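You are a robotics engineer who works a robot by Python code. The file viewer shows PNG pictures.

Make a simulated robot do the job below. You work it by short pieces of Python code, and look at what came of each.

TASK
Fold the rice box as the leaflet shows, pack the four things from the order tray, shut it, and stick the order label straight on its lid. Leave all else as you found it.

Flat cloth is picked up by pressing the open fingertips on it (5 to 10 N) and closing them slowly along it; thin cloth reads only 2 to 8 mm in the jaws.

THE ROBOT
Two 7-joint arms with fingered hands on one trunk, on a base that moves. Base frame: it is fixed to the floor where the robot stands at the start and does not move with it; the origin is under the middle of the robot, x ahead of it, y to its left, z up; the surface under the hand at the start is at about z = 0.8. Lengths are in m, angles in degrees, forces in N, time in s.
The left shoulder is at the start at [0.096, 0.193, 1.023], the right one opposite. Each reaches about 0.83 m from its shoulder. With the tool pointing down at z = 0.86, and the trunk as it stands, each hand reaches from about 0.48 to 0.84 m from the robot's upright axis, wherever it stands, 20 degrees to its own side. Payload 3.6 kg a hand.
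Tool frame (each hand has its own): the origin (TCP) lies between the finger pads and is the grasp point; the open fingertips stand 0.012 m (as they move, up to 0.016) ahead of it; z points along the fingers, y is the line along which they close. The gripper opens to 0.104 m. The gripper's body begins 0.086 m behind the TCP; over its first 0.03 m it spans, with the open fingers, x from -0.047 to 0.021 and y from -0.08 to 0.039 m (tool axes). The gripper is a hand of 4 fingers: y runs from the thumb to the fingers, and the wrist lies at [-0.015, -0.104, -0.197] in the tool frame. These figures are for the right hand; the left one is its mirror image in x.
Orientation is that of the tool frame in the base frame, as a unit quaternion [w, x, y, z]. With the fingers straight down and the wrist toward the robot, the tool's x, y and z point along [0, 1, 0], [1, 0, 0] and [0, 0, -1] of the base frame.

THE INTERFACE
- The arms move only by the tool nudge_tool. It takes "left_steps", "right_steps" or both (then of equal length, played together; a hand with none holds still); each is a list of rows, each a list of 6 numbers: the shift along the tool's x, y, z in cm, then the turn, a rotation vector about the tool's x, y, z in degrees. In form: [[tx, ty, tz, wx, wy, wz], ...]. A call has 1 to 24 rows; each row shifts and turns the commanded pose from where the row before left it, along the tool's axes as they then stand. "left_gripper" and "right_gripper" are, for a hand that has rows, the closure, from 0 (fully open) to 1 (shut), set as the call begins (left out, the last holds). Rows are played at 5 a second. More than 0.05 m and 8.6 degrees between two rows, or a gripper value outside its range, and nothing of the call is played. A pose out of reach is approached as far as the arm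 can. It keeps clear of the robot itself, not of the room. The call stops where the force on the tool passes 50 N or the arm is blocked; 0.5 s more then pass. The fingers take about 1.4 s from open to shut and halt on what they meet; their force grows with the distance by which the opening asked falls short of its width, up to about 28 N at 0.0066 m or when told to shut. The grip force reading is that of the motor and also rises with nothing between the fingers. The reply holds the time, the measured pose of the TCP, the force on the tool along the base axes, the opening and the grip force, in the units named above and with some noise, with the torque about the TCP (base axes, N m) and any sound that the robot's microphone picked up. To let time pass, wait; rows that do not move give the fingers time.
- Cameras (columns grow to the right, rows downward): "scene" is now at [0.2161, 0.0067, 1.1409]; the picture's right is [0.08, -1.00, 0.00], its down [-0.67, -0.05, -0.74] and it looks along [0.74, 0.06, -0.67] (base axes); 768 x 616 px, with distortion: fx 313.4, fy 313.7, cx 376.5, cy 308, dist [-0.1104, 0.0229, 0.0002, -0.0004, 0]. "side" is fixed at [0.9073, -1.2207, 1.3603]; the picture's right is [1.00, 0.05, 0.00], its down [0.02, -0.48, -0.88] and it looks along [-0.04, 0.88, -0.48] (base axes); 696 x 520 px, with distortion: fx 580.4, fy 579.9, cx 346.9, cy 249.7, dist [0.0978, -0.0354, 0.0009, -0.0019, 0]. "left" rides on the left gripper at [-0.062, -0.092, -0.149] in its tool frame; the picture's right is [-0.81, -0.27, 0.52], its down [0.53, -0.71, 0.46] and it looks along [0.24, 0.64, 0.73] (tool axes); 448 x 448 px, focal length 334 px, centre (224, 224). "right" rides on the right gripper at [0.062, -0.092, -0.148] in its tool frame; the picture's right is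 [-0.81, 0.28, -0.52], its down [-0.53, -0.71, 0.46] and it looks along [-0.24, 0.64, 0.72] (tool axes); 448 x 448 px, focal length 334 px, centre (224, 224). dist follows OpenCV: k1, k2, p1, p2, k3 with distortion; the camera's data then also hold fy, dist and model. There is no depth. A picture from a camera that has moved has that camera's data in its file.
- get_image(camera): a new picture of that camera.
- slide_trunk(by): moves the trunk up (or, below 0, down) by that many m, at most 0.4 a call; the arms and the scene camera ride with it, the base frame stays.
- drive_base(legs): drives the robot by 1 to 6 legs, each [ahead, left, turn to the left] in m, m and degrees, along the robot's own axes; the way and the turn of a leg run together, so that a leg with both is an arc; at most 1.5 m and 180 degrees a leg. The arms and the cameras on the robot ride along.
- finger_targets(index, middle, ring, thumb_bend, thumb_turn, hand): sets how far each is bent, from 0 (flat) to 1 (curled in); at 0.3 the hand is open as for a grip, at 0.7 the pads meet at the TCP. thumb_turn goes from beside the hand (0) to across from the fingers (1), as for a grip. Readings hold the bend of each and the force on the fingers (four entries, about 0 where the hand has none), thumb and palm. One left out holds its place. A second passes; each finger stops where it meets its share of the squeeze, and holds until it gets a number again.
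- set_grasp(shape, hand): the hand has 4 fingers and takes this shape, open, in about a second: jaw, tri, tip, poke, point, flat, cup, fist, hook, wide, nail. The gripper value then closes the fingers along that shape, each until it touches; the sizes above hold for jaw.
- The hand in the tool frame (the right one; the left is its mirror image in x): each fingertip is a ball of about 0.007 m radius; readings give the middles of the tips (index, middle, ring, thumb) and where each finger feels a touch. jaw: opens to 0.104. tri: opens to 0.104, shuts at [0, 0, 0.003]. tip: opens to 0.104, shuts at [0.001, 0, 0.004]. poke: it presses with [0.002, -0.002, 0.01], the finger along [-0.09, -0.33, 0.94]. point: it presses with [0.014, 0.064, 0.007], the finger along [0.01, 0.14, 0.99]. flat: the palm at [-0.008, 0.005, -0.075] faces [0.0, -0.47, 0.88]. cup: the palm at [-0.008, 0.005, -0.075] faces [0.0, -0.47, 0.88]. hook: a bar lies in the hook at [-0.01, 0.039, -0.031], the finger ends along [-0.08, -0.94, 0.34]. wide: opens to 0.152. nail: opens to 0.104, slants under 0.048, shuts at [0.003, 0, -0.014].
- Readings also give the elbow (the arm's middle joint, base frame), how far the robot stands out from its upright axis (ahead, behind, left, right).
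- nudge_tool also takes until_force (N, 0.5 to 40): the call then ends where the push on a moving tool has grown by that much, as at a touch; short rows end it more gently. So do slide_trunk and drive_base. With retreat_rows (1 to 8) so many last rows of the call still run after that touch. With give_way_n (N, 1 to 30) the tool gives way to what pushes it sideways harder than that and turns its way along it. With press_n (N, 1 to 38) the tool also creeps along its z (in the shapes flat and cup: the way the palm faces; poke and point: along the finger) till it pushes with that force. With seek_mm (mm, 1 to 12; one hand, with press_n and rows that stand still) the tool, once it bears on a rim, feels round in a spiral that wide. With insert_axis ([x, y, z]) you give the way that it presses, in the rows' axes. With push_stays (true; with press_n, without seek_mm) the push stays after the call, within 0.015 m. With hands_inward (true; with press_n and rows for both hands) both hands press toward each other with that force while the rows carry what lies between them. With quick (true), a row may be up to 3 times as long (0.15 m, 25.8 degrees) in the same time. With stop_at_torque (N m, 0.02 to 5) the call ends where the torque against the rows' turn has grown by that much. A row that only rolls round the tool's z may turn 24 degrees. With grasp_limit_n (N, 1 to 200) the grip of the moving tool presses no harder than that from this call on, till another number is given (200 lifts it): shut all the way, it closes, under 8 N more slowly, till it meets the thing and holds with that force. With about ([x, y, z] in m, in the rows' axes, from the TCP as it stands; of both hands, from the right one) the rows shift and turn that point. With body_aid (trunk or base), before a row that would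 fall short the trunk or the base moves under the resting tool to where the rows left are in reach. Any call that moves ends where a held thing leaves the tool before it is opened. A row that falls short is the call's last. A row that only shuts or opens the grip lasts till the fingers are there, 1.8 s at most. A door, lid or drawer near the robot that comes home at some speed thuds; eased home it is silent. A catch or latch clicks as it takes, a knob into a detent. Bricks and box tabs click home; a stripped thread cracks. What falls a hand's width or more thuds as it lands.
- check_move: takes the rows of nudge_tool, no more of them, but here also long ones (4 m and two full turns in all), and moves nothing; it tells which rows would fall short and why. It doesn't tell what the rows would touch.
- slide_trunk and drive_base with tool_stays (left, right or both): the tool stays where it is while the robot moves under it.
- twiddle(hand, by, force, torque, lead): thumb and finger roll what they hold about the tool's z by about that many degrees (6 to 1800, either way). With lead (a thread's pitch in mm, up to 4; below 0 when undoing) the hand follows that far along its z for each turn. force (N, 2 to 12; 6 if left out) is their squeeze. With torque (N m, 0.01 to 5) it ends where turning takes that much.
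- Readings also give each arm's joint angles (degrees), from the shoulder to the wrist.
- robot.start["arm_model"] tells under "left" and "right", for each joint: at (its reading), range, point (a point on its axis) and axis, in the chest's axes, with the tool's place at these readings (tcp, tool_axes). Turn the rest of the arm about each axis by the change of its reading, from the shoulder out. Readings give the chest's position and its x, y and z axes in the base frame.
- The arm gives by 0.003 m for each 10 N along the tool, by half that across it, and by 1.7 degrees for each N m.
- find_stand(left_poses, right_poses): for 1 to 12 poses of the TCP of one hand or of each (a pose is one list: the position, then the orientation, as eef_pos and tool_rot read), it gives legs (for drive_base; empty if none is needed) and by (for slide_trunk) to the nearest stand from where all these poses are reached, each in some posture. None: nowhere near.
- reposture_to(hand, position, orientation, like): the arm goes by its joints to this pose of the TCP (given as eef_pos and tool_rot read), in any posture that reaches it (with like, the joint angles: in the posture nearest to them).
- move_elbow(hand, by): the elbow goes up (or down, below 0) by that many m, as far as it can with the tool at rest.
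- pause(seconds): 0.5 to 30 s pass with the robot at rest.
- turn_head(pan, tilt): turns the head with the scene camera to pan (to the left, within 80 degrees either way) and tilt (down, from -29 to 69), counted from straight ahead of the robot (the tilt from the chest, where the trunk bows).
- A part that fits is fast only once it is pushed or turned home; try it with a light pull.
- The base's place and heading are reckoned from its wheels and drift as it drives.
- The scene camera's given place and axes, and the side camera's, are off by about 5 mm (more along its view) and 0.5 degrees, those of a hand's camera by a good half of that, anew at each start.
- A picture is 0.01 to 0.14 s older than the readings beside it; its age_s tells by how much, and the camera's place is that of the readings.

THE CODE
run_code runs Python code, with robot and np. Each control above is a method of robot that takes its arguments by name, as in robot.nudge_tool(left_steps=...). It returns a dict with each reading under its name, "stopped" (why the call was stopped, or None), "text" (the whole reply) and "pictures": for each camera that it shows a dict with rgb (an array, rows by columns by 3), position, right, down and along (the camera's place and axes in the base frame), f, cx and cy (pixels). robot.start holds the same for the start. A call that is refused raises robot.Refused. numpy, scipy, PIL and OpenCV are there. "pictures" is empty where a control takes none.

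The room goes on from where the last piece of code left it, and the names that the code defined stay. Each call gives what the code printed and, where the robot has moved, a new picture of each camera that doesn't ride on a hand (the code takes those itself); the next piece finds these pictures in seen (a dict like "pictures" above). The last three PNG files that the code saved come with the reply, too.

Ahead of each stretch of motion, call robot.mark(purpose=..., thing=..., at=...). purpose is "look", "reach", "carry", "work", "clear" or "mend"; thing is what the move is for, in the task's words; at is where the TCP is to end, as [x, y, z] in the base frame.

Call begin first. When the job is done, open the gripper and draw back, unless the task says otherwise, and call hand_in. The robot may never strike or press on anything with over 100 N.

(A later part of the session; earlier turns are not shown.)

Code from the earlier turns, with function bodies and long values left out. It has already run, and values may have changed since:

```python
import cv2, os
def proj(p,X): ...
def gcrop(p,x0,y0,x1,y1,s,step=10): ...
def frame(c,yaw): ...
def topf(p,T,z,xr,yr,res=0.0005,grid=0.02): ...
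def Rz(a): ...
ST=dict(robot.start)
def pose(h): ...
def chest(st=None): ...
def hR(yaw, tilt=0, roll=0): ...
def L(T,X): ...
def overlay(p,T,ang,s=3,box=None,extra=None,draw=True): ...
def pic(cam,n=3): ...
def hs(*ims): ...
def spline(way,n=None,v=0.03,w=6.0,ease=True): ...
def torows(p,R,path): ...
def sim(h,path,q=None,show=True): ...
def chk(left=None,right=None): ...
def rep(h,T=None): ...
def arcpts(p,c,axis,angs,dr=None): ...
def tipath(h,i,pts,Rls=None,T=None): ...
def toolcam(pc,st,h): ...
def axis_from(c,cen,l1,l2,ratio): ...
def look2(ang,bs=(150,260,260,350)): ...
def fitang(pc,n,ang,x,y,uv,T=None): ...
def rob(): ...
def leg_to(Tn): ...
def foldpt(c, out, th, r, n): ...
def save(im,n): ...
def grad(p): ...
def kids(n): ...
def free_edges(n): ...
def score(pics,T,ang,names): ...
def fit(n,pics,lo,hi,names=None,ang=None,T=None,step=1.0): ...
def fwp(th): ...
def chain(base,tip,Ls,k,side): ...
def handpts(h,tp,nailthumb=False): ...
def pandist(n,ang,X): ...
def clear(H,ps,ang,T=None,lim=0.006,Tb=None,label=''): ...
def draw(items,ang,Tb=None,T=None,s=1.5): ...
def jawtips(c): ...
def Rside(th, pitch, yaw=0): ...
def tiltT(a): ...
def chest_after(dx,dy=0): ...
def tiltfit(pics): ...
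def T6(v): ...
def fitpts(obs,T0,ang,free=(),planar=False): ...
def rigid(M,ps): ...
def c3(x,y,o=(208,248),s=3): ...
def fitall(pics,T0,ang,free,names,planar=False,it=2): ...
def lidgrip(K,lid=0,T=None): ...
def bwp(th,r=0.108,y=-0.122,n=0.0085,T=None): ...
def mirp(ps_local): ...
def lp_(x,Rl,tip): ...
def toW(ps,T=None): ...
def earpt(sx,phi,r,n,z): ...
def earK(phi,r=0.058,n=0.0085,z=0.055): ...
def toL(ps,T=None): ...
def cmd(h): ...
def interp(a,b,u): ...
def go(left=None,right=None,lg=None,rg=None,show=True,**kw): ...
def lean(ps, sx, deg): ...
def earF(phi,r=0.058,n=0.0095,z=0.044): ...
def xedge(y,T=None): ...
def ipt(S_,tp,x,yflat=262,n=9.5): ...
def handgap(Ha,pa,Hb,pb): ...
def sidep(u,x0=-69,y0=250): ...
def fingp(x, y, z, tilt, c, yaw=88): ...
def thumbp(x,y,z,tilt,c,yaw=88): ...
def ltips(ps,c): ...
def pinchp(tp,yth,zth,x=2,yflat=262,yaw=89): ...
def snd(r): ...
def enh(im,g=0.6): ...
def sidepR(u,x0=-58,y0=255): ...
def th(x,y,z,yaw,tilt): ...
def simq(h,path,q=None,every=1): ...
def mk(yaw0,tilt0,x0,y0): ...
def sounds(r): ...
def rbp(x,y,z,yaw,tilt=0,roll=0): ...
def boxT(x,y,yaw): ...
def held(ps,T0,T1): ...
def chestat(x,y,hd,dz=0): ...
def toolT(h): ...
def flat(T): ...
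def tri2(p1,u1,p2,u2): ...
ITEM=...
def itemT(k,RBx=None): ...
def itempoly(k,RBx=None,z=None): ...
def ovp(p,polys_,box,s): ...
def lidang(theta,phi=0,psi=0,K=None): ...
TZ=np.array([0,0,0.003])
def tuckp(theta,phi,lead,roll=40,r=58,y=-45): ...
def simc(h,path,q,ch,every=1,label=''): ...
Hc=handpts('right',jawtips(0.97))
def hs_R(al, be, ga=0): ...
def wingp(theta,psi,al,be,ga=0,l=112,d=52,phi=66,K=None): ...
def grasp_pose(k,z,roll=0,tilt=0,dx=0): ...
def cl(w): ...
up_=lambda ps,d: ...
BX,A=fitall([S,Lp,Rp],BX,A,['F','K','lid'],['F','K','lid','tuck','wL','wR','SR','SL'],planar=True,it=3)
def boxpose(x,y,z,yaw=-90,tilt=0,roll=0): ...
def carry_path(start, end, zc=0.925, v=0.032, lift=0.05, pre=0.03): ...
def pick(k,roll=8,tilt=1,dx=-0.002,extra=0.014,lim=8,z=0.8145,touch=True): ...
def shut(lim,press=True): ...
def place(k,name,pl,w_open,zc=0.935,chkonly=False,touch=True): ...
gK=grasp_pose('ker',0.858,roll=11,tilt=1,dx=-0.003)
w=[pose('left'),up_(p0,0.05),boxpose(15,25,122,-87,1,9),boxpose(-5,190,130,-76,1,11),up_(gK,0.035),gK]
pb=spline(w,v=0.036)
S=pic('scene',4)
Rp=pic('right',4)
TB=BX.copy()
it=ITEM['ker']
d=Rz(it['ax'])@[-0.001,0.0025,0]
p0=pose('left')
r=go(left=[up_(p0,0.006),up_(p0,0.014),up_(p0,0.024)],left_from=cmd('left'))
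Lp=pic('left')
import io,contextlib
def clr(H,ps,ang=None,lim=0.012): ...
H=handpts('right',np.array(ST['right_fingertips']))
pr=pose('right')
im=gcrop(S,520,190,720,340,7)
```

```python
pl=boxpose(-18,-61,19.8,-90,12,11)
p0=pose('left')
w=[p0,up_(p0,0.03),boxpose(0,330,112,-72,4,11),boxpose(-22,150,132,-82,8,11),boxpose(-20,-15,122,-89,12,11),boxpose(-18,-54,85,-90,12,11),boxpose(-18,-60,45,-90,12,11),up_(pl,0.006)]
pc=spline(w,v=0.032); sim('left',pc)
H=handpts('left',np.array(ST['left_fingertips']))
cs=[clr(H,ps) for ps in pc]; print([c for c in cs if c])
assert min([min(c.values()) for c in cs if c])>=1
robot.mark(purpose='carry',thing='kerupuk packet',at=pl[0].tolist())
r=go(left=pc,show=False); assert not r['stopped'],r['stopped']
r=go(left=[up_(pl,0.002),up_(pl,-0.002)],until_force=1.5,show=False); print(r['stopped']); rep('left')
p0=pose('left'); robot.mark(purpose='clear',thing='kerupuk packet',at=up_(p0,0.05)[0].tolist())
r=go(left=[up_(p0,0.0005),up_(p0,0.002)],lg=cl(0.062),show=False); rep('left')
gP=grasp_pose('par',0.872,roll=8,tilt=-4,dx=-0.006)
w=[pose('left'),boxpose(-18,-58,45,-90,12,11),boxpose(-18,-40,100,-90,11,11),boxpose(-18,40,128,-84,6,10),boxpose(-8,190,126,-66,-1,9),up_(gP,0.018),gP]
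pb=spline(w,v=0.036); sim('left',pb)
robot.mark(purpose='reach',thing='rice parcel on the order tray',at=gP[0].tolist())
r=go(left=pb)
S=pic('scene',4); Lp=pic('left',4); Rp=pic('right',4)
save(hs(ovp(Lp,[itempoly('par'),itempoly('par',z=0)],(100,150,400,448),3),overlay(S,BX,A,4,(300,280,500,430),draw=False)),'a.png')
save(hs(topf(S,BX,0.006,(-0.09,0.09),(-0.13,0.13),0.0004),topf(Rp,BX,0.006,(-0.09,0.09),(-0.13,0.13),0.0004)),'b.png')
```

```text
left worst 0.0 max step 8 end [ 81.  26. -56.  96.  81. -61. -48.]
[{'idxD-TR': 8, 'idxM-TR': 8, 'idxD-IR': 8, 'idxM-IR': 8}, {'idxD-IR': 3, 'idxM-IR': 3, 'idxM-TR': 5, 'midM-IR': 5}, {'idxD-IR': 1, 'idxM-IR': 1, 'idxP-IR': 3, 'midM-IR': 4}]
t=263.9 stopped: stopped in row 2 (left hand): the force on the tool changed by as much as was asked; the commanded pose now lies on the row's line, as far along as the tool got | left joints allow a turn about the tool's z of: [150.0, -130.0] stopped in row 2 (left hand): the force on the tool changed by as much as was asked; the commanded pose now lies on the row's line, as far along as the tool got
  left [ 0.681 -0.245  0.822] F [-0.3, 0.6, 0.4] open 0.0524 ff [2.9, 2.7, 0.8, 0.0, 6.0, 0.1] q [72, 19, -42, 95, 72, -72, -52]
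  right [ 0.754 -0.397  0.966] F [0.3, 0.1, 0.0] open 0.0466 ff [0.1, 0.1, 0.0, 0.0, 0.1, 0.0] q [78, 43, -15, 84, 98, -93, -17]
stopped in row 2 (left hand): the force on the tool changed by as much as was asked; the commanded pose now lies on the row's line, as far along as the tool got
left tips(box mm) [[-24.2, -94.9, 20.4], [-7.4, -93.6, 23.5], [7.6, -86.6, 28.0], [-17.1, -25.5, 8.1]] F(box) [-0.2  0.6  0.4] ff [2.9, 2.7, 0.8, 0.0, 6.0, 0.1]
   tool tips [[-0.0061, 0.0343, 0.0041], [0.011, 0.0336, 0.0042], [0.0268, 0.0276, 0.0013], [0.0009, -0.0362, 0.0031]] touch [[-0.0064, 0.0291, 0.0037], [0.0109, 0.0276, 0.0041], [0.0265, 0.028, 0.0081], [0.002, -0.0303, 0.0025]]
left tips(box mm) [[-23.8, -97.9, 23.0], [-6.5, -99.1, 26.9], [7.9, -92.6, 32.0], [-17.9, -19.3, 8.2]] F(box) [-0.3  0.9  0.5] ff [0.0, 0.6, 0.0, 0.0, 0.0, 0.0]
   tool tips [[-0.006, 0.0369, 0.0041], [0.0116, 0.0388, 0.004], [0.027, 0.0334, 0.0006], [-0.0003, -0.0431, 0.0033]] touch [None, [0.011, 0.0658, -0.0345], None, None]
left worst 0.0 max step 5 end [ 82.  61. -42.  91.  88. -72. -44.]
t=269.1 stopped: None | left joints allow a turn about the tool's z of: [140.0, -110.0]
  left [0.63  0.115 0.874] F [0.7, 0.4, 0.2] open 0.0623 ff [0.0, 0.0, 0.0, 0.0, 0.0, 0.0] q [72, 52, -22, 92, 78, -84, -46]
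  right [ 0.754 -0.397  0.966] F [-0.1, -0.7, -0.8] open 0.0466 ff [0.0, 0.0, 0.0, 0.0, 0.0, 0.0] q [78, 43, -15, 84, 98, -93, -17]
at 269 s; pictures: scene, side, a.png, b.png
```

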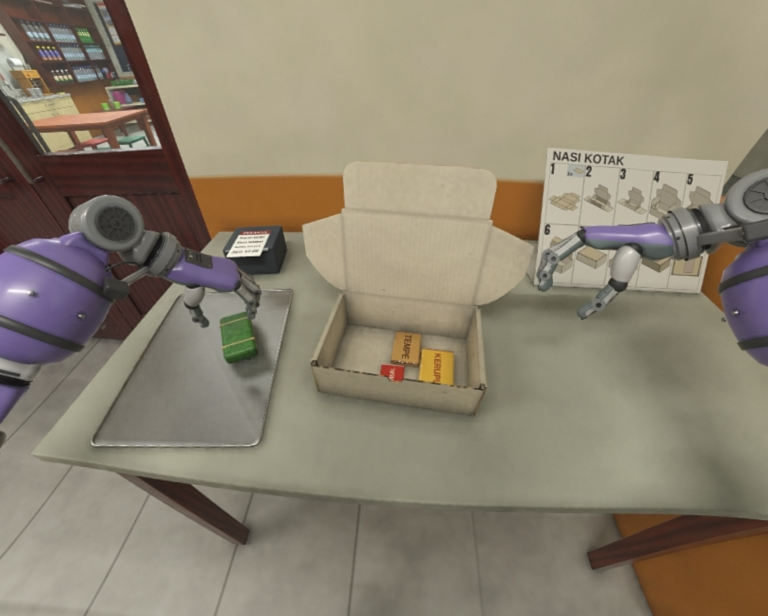

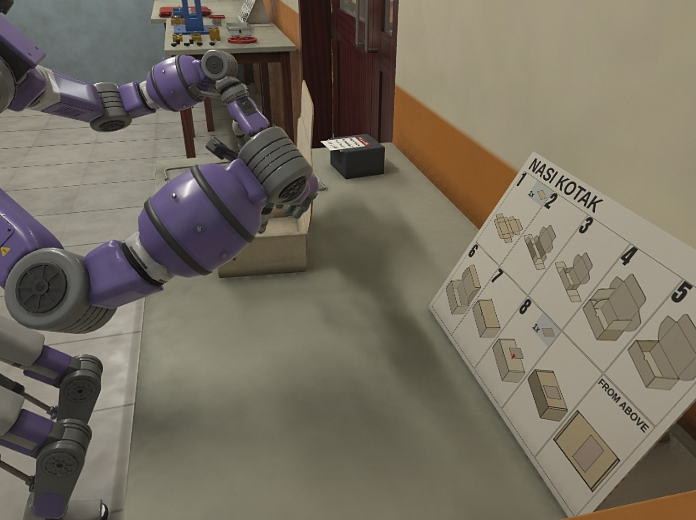

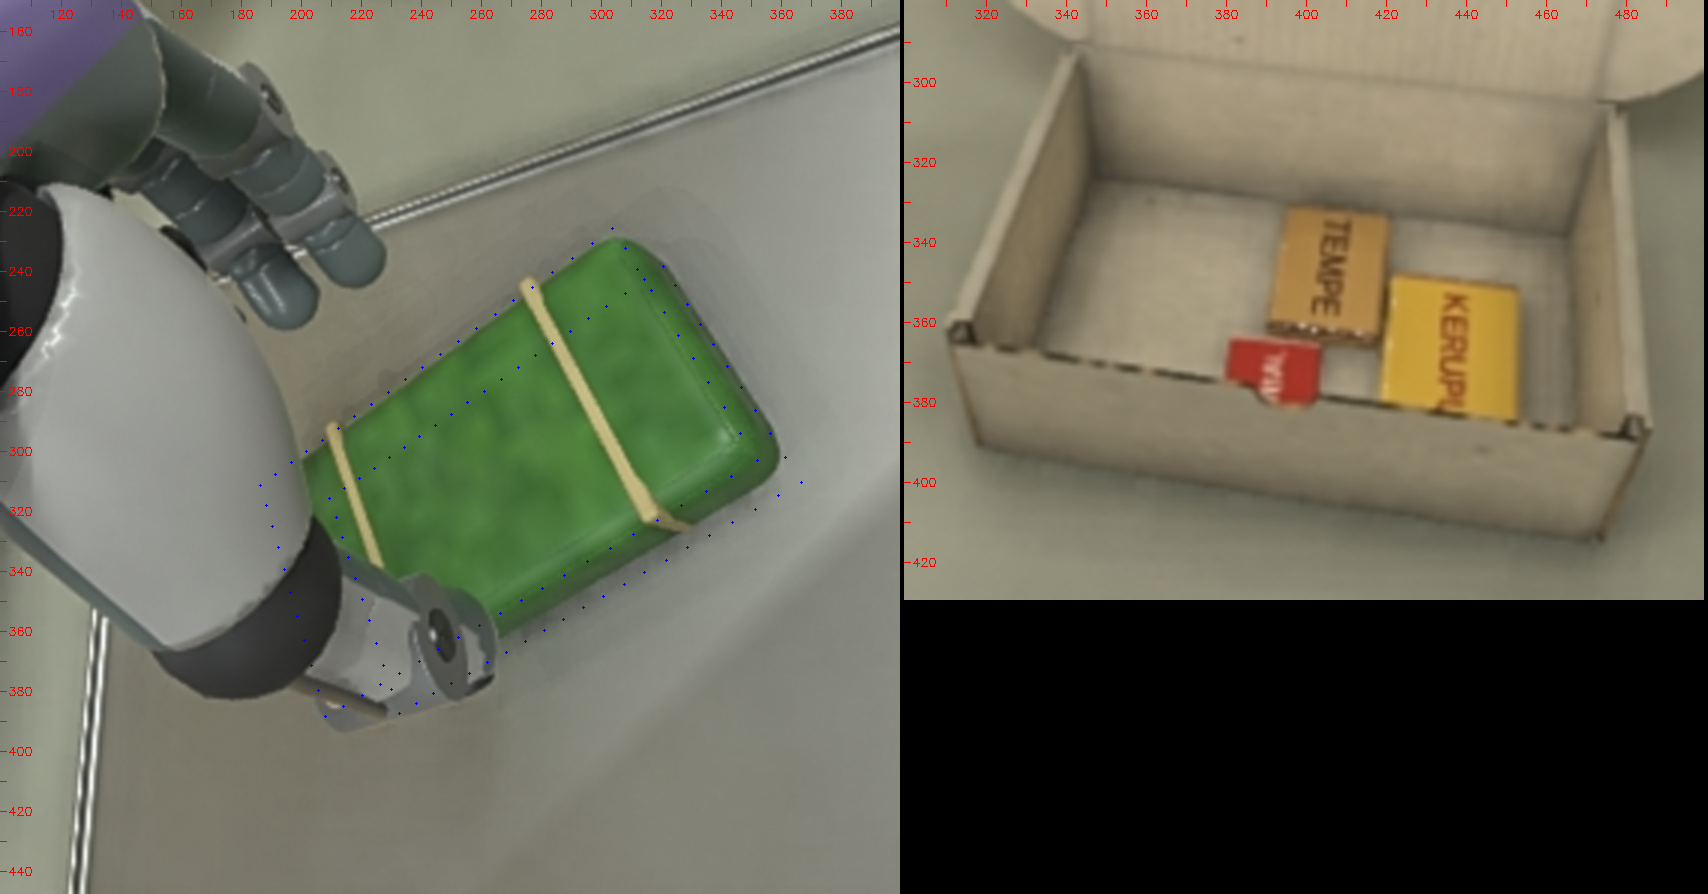

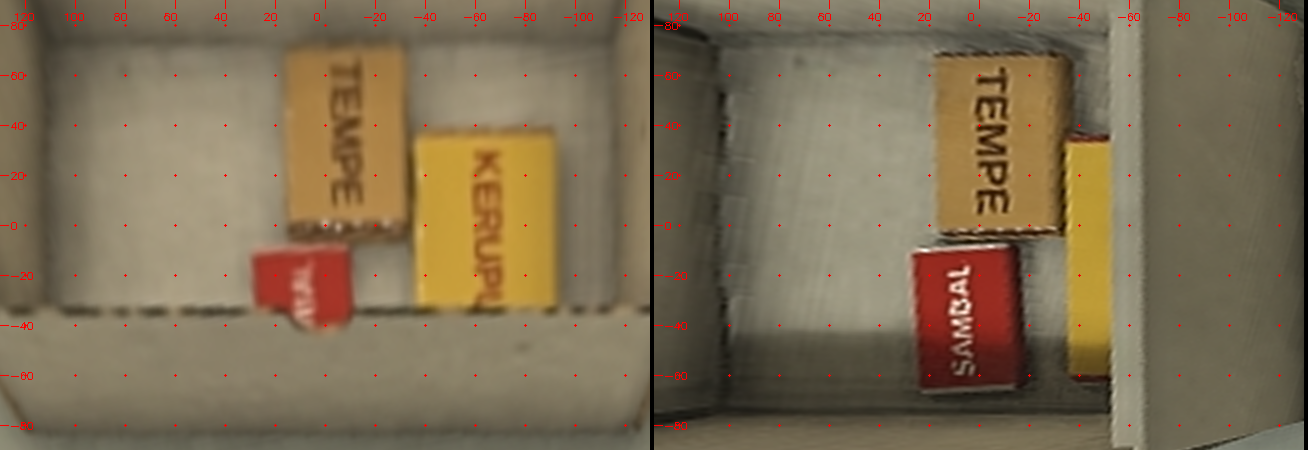

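```python
BX,A=fitall([S,Lp,Rp],BX@frame([0,-0.003,0],0),A,['F','K','lid'],['F','K','lid','tuck','wL','wR','SR','SL'],planar=True,it=3)
it=ITEM['par']; d=Rz(it['ax'])@[0.0,0.0,0]
robot.mark(purpose='reach',thing='rice parcel on the order tray',at=grasp_pose('par',0.8235)[0].tolist())
g=pick('par',roll=3,tilt=0,dx=-0.007,extra=0.010,z=0.8235,touch=False); r=shut(12,press=False)
p0=pose('left')
robot.mark(purpose='carry',thing='rice parcel',at=up_(p0,0.024)[0].tolist())
r=go(left=[up_(p0,0.006),up_(p0,0.014),up_(p0,0.024)],left_from=cmd('left'))
print(r.get('left_touch'),ST['left_finger_force'],ST['left_fingertips'])
Lp=pic('left'); save(ovp(Lp,[itempoly('par')+[0,0,0.024]],(100,150,400,448),3),'a.png')
save(hs(topf(S,BX,0.006,(-0.09,0.09),(-0.13,0.13),0.0004),topf(Rp,BX,0.006,(-0.09,0.09),(-0.13,0.13),0.0004)),'b.png')
H=handpts('left',np.array(ST['left_fingertips']))
for y in (60,57,54): print(y,clr(H,boxpose(-19,y,21,-90,0,3)))
```

```text
score 9.5 {'F': 85.9, 'K': 86.7, 'lid': -0.7} moved [1.  0.7 0. ] 0.19
None [819.5 820.8 824.8 821.6] [[-13.3, -39.9, 16.5], [3.8, -40.1, 17.8], [21.0, -40.1, 21.8], [-7.0, 41.4, 18.6]] None
shut [819.7 820.6 825.4 821.4] 0.0519 12.2 [6.2, 3.7, 1.5, 0.0, 11.3, 0.0] [[-0.0057, 0.0291, 0.0033], [0.0106, 0.028, 0.0037], [0.0285, 0.0276, 0.0003], [-0.0003, -0.029, 0.0033]] [[-0.0061, 0.0341, 0.004], [0.0122, 0.0342, 0.0041], [0.028, 0.0321, 0.0001], [-0.0001, -0.0344, 0.003]]
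t=272.8 stopped: None | left joints allow a turn about the tool's z of: [130.0, -120.0]
  left [0.631 0.113 0.849] F [0.6, -0.5, -0.5] open 0.0518 ff [6.7, 3.7, 1.3, 0.0, 11.6, 0.0] q [69, 50, -21, 85, 82, -82, -50]
  right [ 0.754 -0.397  0.967] F [-0.1, 0.2, 0.3] open 0.0466 ff [0.0, 0.0, 0.0, 0.0, 0.0, 0.1] q [78, 43, -15, 84, 98, -93, -17]
[[-0.0058, 0.0297, 0.0037], [0.0113, 0.028, 0.0042], [0.0285, 0.0281, -0.0002], [0.0004, -0.0296, 0.0027]] 11.8 [[-0.006, 0.033, 0.0041], [0.012, 0.0322, 0.004], [0.028, 0.0321, 0.0001], [0.0005, -0.0342, 0.0023]]
60 {'thenar-IL': -1, 'thenar-TL': 0, 'thP-IL': 1, 'thP-TL': 2}
57 {'thenar-IL': 1, 'thenar-TL': 3, 'thP-IL': 4, 'thP-TL': 5}
54 {'thenar-IL': 4, 'thenar-TL': 6, 'thP-IL': 7, 'thP-TL': 8}
at 273 s; pictures: scene, side, a.png, b.png
```

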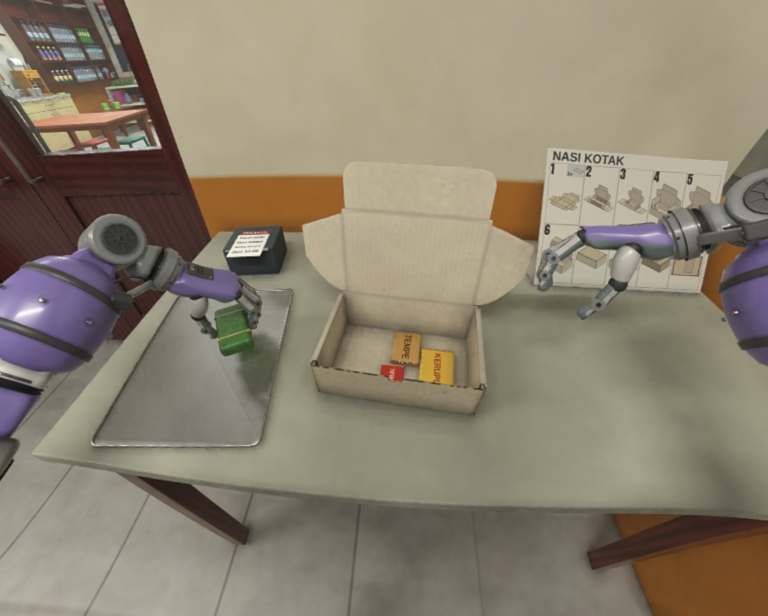

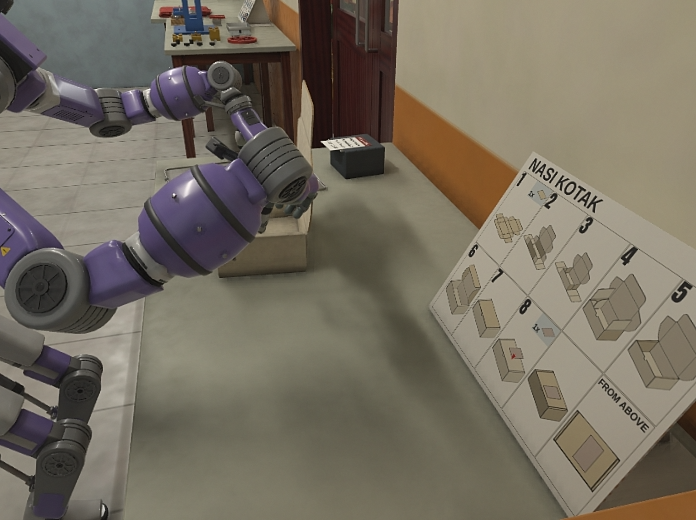

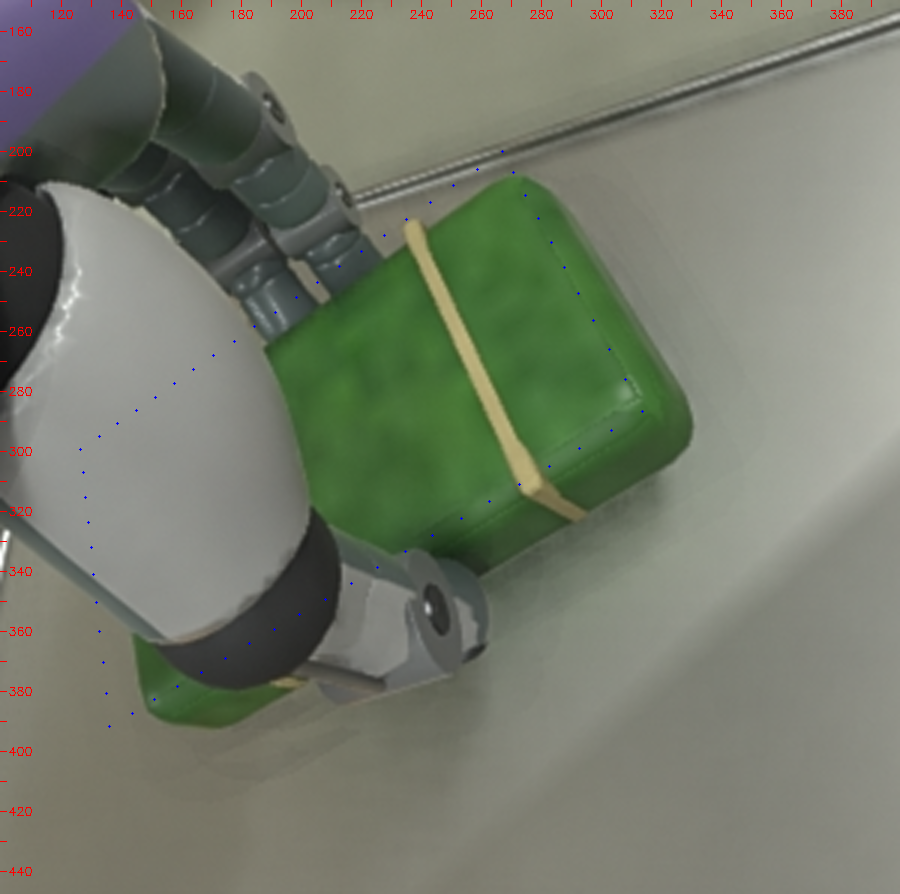

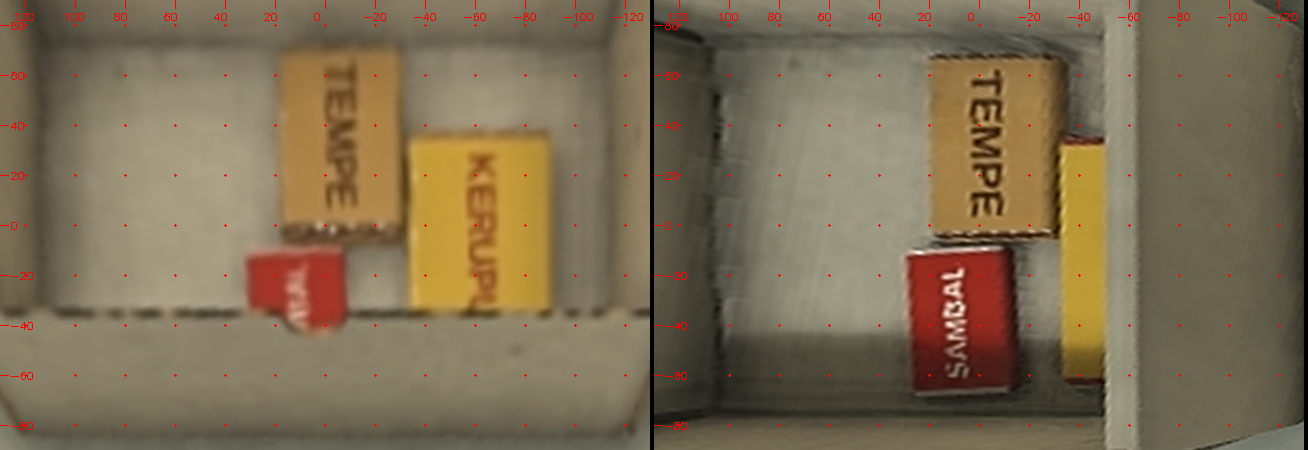

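```python
pl=boxpose(-18,56.5,20.5,-90,-1,3); p0=pose('left')
w=[p0,up_(p0,0.03),boxpose(-8,235,122,-68,-1,4),boxpose(-16,130,132,-84,-3,4),boxpose(-18,66,118,-90,-4,3),boxpose(-18,59,75,-90,-4,3),boxpose(-18,60.5,36,-90,-4,3),boxpose(-18,60.5,24.5,-90,-3,3)]
pc=spline(w,v=0.028); sim('left',pc)
H=handpts('left',np.array(ST['left_fingertips']))
cs=[clr(H,ps) for ps in pc]; print([c for c in cs if c]); print([(L(BX,p[0])*1000).round().tolist() for p in pc])
assert min([min(c.values()) for c in cs if c])>=0
robot.mark(purpose='carry',thing='rice parcel',at=pl[0].tolist())
r=go(left=pc+[up_(pl,0.002)],show=False); assert not r['stopped'],r['stopped']
r=go(left=[up_(pl,-0.002)],until_force=2.5,show=False); print(r['stopped']); rep('left')
p0=pose('left'); robot.mark(purpose='clear',thing='rice parcel',at=up_(p0,0.05)[0].tolist())
r=go(left=[up_(p0,0.0005),up_(p0,0.002)],lg=cl(0.060),show=False); rep('left')
S=pic('scene',4); Lp=pic('left',4); Rp=pic('right',4)
save(hs(overlay(Lp,BX,A,2,(0,0,448,448),draw=False),overlay(Rp,BX,A,2,(0,0,448,448))),'a.png')
```

```text
left worst 0.0 max step 4 end [ 91.  35. -61.  91.  89. -75. -51.]
[{'thD-IL': 12}, {'thP-IL': 3, 'thP-TL': 4, 'thD-IL': 4, 'thD-TL': 5}, {'thP-IL': 1, 'thD-IL': 2, 'thP-TL': 4, 'thP-eFL': 8}, {'thP-IL': 1, 'thD-IL': 2, 'thenar-IL': 3, 'thenar-TL': 4}]
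[[-8.0, 303.0, 64.0], [-8.0, 302.0, 80.0], [-8.0, 291.0, 95.0], [-8.0, 270.0, 109.0], [-8.0, 243.0, 120.0], [-9.0, 218.0, 125.0], [-11.0, 190.0, 129.0], [-14.0, 160.0, 131.0], [-16.0, 130.0, 132.0], [-17.0, 97.0, 129.0], [-18.0, 71.0, 122.0], [-18.0, 62.0, 108.0], [-18.0, 59.0, 82.0], [-18.0, 59.0, 61.0], [-18.0, 60.0, 42.0], [-18.0, 61.0, 24.0]]
t=277.7 stopped: stopped in row 1 (left hand): the force on the tool changed by as much as was asked; the commanded pose now lies on the row's line, as far along as the tool got | left joints allow a turn about the tool's z of: [130.0, -160.0] stopped in row 1 (left hand): the force on the tool changed by as much as was asked; the commanded pose now lies on the row's line, as far along as the tool got
  left [ 0.664 -0.131  0.825] F [-0.9, 0.4, -0.7] open 0.0516 ff [6.4, 3.7, 1.4, 0.0, 12.2, 0.0] q [78, 26, -40, 90, 77, -88, -54]
  right [ 0.754 -0.397  0.966] F [-0.6, -0.4, 0.7] open 0.0466 ff [0.1, 0.0, 0.0, 0.0, 0.0, 0.0] q [78, 43, -15, 84, 98, -93, -17]
stopped in row 1 (left hand): the force on the tool changed by as much as was asked; the commanded pose now lies on the row's line, as far along as the tool got
left tips(box mm) [[-23.3, 24.5, 16.3], [-6.3, 23.9, 17.9], [10.4, 25.3, 22.1], [-17.0, 91.6, 19.6]] F(box) [-0.8  0.5 -0.7] ff [6.4, 3.7, 1.4, 0.0, 12.2, 0.0]
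   tool tips [[-0.006, 0.033, 0.0041], [0.0111, 0.0335, 0.0034], [0.028, 0.0321, 0.0001], [0.0005, -0.0342, 0.0023]] touch [[-0.0065, 0.0285, 0.0039], [0.011, 0.0284, 0.004], [0.0278, 0.0284, -0.0006], [0.0, -0.0292, 0.002]]
left tips(box mm) [[-23.6, 18.7, 16.5], [-6.4, 18.4, 18.3], [10.8, 19.4, 22.6], [-16.7, 94.5, 20.5]] F(box) [-0.2  1.   0.1] ff [0.0, 0.1, 0.0, 0.0, 0.0, 0.0]
   tool tips [[-0.0063, 0.0373, 0.0043], [0.0109, 0.0376, 0.0034], [0.0283, 0.0365, 0.0001], [0.0008, -0.0385, 0.0022]] touch None
at 279 s; pictures: scene, side, a.png
```

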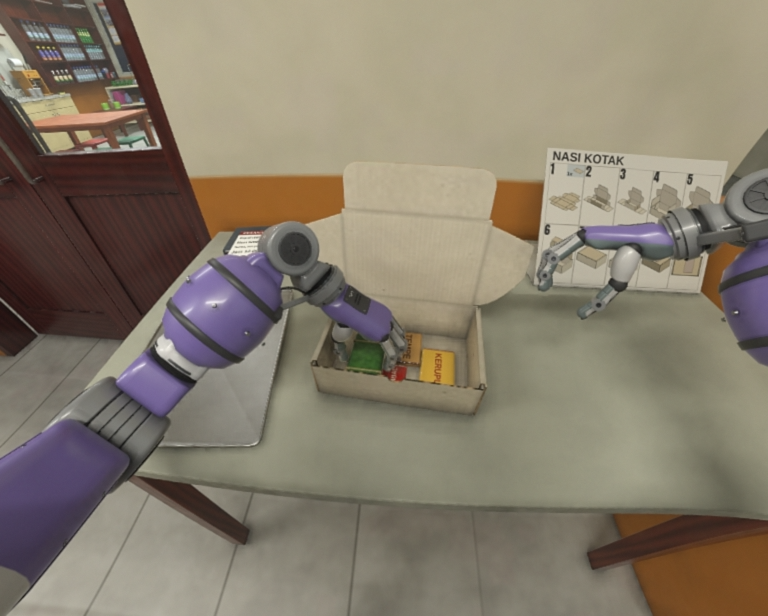

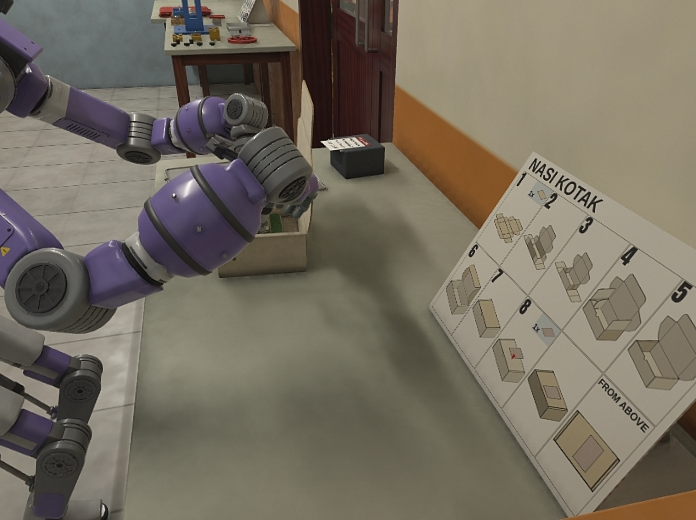

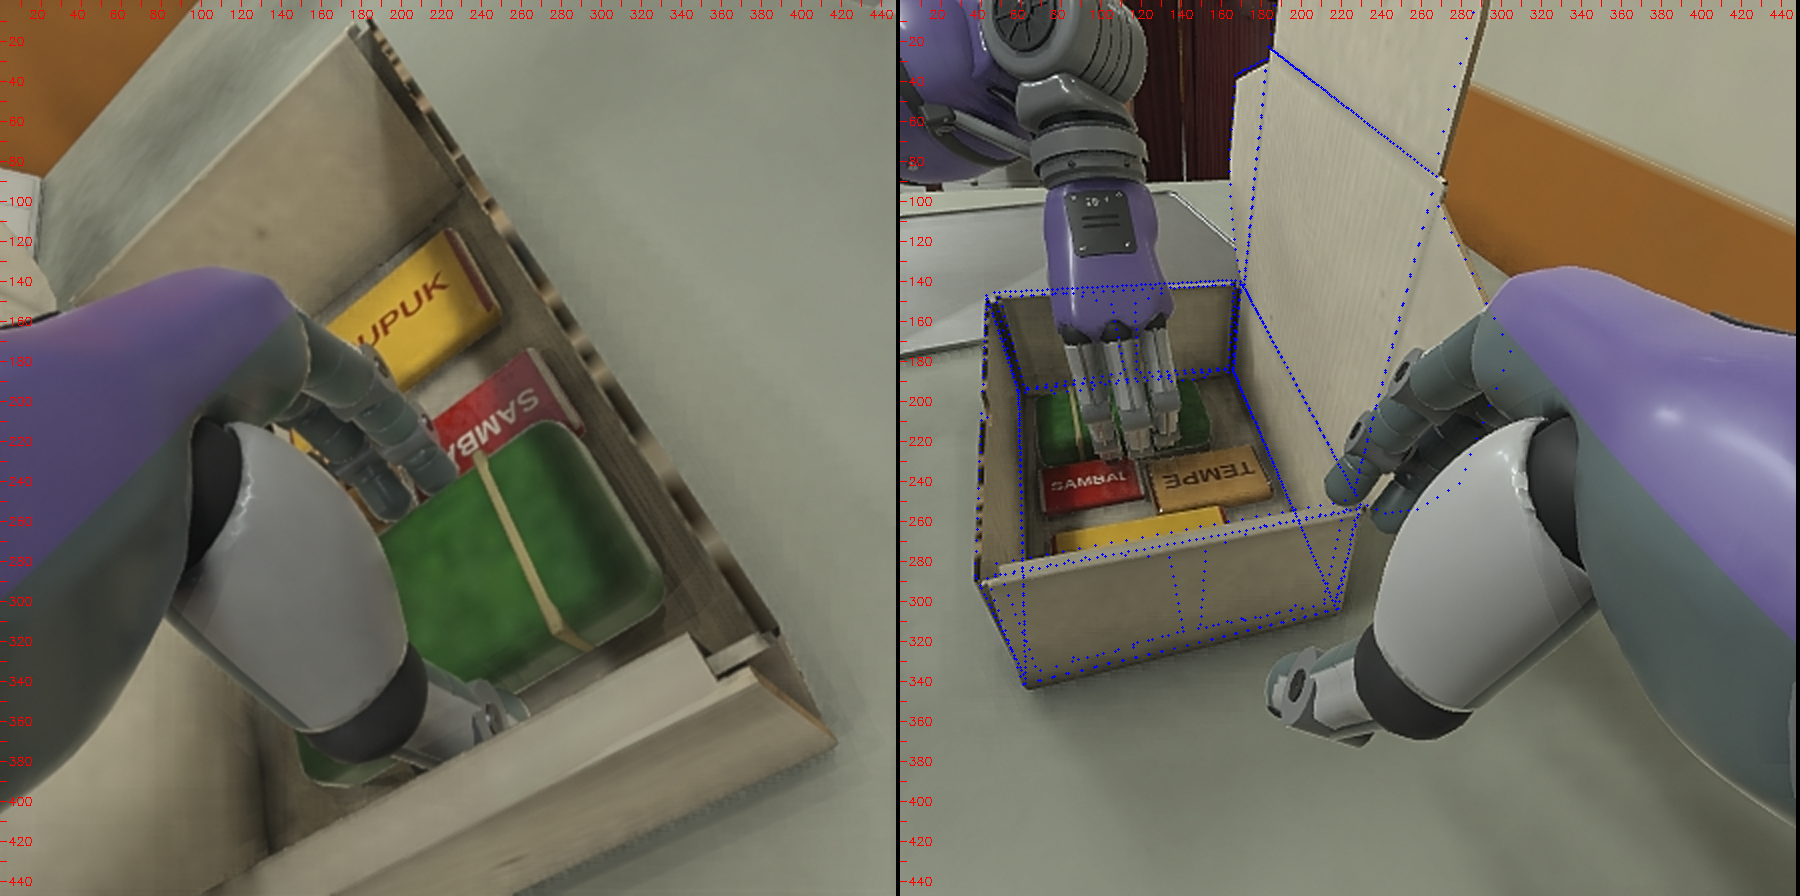

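```python
TH0=180-A['K']-A['lid']; print('theta',TH0)
ch=chest()
def off(ps,d): return (ps[0]+np.array(d)/1000,ps[1])
phis=[0,10,22,35,48,61,74,86,97,105]
def tuckpath(th0):
    return [tuckp(np.interp(f,[0,30,105],[th0,th0-3,th0-8]),f,np.interp(f,[0,30,105],[30,22,-4]),roll=80,r=56,y=-85) for f in phis]
pT=tuckpath(TH0)
preT=off(pT[0][0],[-3,-42,0])
wR=[pose('right'),toW(lp_([0.065,-0.195,0.245],hR(25,18,58),TZ)),toW(preT)]
pRr=spline(wR,v=0.03)
w0=wingp(TH0-3,0,62,15)[0]; preW=off(w0,[-6,-48,2])
p0=pose('left')
wL=[p0,boxpose(-18,52,50,-90,-1,3),boxpose(-18,56,108,-88,2,4),toL(lp_([-0.01,-0.13,0.15],interp((np.zeros(3),hR(88,2,4)),(np.zeros(3),preW[1]),0.35)[1],TZ)),toL(lp_([0.04,-0.21,0.185],interp((np.zeros(3),hR(88,2,4)),(np.zeros(3),preW[1]),0.75)[1],TZ)),toL(preW)]
pL=spline(wL,v=0.032,w=7); n=len(pL); pRr=spline(wR,n=n); print(n)
qL=simc('left',pL,ST['left_joint angles'],ch,4,'L'); qR=simc('right',pRr+[toW(p) for p,a in pT],ST['right_joint angles'],ch,4,'R')
Ho=handpts('left',jawtips(cl(0.058))); print([c for c in [clr(Ho,ps,lim=0.015) for ps in pL] if c])
HoR=handpts('right',jawtips(cl(0.04))); print([c for c in [clr(HoR,ps,lim=0.015) for ps in pRr+[toW(pT[0][0])]] if c])
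print([clr(Hc,toW(p),a,lim=0.015) for p,a in pT[-2:]])
def chk2(left=None,right=None):
    a={}
    for h,p in {'left':left,'right':right}.items():
        if p is not None: a[h+'_steps']=torows(*pose(h),p); assert len(a[h+'_steps'])<=24
    print(robot.check_move(**a)['text'][:900])
pW=[wingp(TH0-3,f,np.interp(f,[0,96],[62,22]),np.interp(f,[0,96],[15,25])) for f in range(0,97,16)]+[wingp(t,96,22,np.interp(t,[44,92],[14,25])) for t in (80,68,56,44)]
seqR=[pRr[n//2],pRr[-1]]+[toW(p) for p,a in pT[::3]]+[toW(off(pT[-1][0],[0,-45,0])),toW(interp(off(pT[-1][0],[0,-90,0]),preW,0.5)),toW(preW)]+[toW(p) for p,a in pW]
seqL=[pL[3],pL[6],pL[10],pL[14],pL[-1]]+[pL[-1]]*4+[toL(p) for p,a in pW]
print(len(seqR),len(seqL)); chk2(seqL,seqR)
```

```text
theta 94.02500712355958
25
L 0 [ 81.  27. -41.  92.  79. -89. -51.] err 0 wrist [-13. 153. 242.]
L 4 [ 89.  33. -43.  95.  91. -85. -41.] err 0 wrist [-19. 181. 305.]
L 8 [ 85.  41. -37.  91. 103. -78. -31.] err 0 wrist [-22. 262. 293.]
L 12 [ 75.  48. -27.  89. 111. -69. -18.] err 0 wrist [-49. 345. 267.]
L 16 [ 66.  51. -17.  89. 111. -57.   0.] err 0 wrist [-77. 391. 247.]
L 20 [ 59.  52. -15.  97.  99. -41.  28.] err 0 wrist [-98. 373. 233.]
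L 24 [ 59.  52. -19. 103.  72. -31.  68.] err 0 wrist [-104.  336.  229.]
R 0 [ 79.  44. -17.  83. 100. -91. -17.] err 0 wrist [  35. -393.  309.]
R 4 [ 80.  47. -18.  82. 106. -85. -13.] err 0 wrist [  35. -407.  311.]
R 8 [ 79.  47. -17.  81. 109. -80.  -6.] err 0 wrist [  33. -415.  310.]
R 12 [ 76.  45. -12.  84. 110. -73.   3.] err 0 wrist [  26. -412.  304.]
R 16 [ 70.  41.  -7.  89. 106. -63.  10.] err 0 wrist [  13. -395.  289.]
R 20 [ 66.  35.  -4.  95. 100. -53.  16.] err 0 wrist [   2. -362.  273.]
R 24 [ 64.  30.  -4.  99.  93. -45.  21.] err 0 wrist [  -6. -327.  260.]
R 28 [ 56.  16.   2. 102. 106. -46. -22.] err 0 wrist [ -22. -285.  206.]
R 32 [ 56.   3.  12.  88. 122. -75. -74.] err 0 wrist [   3. -285.  130.]
R 34 [ 60.   3.  13.  78. 125. -87. -90.] err 0 wrist [  27. -285.  109.]
[{'thP-IL': 7, 'thD-IL': 8, 'thP-TL': 9, 'thP-eFL': 14}, {'thP-IL': 7, 'thP-TL': 8, 'thD-IL': 8, 'thD-TL': 9}]
[{'idxD-tuck': 12, 'thD-tuck': 15}]
[{'midD-tuck': 0, 'thD-tuck': 0, 'ringD-tuck': 0, 'idxD-tuck': 0}, {'midD-tuck': -1, 'ringD-tuck': -1, 'thD-tuck': 0, 'idxD-tuck': 0}]
20 20
every row is in reach
left fingertips at the last pose, as now bent (base frame): [[0.649, -0.048, 0.928], [0.645, -0.047, 0.911], [0.638, -0.045, 0.896], [0.631, -0.122, 0.922]]
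right fingertips at the last pose, as now bent (base frame): [[0.695, -0.32, 0.928], [0.692, -0.323, 0.912], [0.685, -0.327, 0.896], [0.661, -0.27, 0.923]]
at 279 s; pictures: scene, side
```

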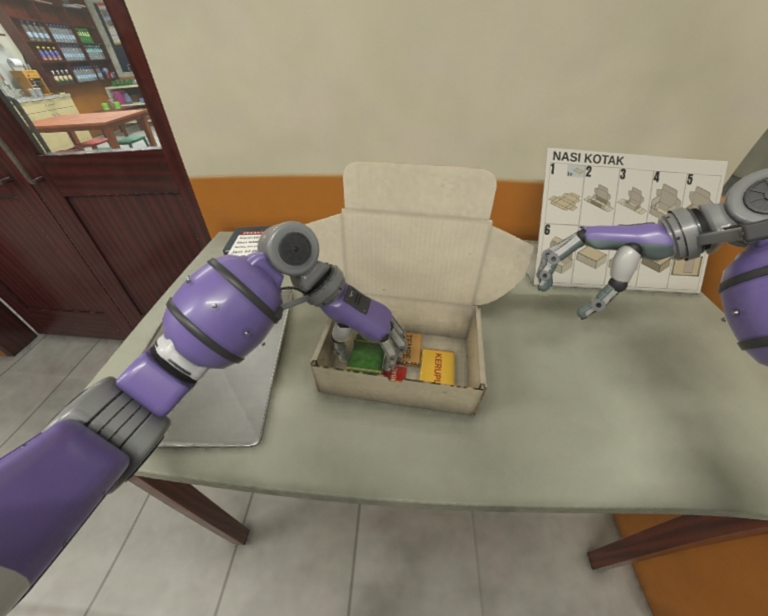

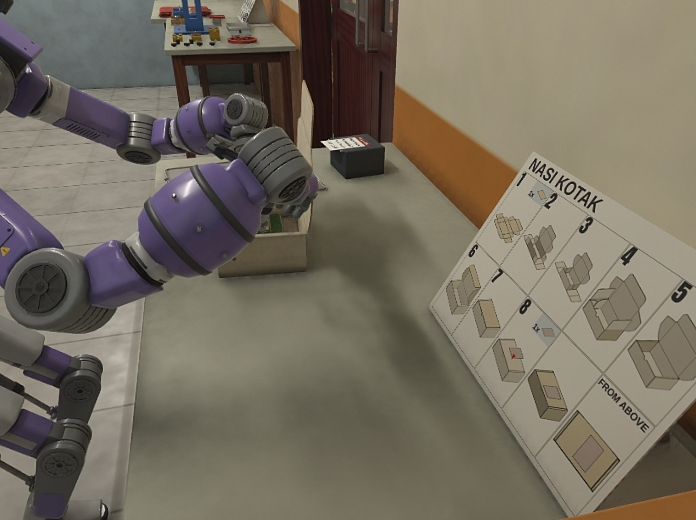

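```python
pL=spline(wL,n=24,v=0.032,w=7); pRr=spline(wR,n=24)
robot.mark(purpose='reach',thing='tuck flap and wings of the lid',at=toW(preT)[0].tolist())
r=go(left=pL,right=pRr,rg=cl(0.04))
S=pic('scene',4); D=pic('side',4); Lp=pic('left',4); Rp=pic('right',4)
BX,A=fitall([S,Lp,Rp],BX,A,['F','K','lid','tuck'],['F','K','lid','tuck','wL','wR','SR','SL'],planar=True,it=3)
save(hs(overlay(Lp,BX,A,2,(0,0,448,448)),overlay(Rp,BX,A,2,(0,0,448,448))),'a.png')
save(hs(overlay(S,BX,A,3),overlay(D,BX,A,3)),'b.png')
```

```text
t=284.2 stopped: None | left joints allow a turn about the tool's z of: [120.0, -150.0] right joints allow a turn about the tool's z of: [160.0, -100.0]
  left [0.732 0.041 0.998] F [0.4, -0.2, 0.1] open 0.0606 ff [0.0, 0.1, 0.0, 0.1, 0.1, 0.1] q [55, 35, 0, 103, 67, -49, 58]
  right [ 0.808 -0.295  1.093] F [-0.5, -0.4, 0.0] open 0.0377 ff [0.0, 0.0, 0.0, 0.0, 0.0, 0.0] q [64, 28, -2, 99, 91, -47, 21]
score 7.5 {'F': 85.2, 'K': 86.9, 'lid': -1.3, 'tuck': 1.0} moved [0.7 2.  0. ] -0.33
at 284 s; pictures: scene, side, a.png, b.png
```

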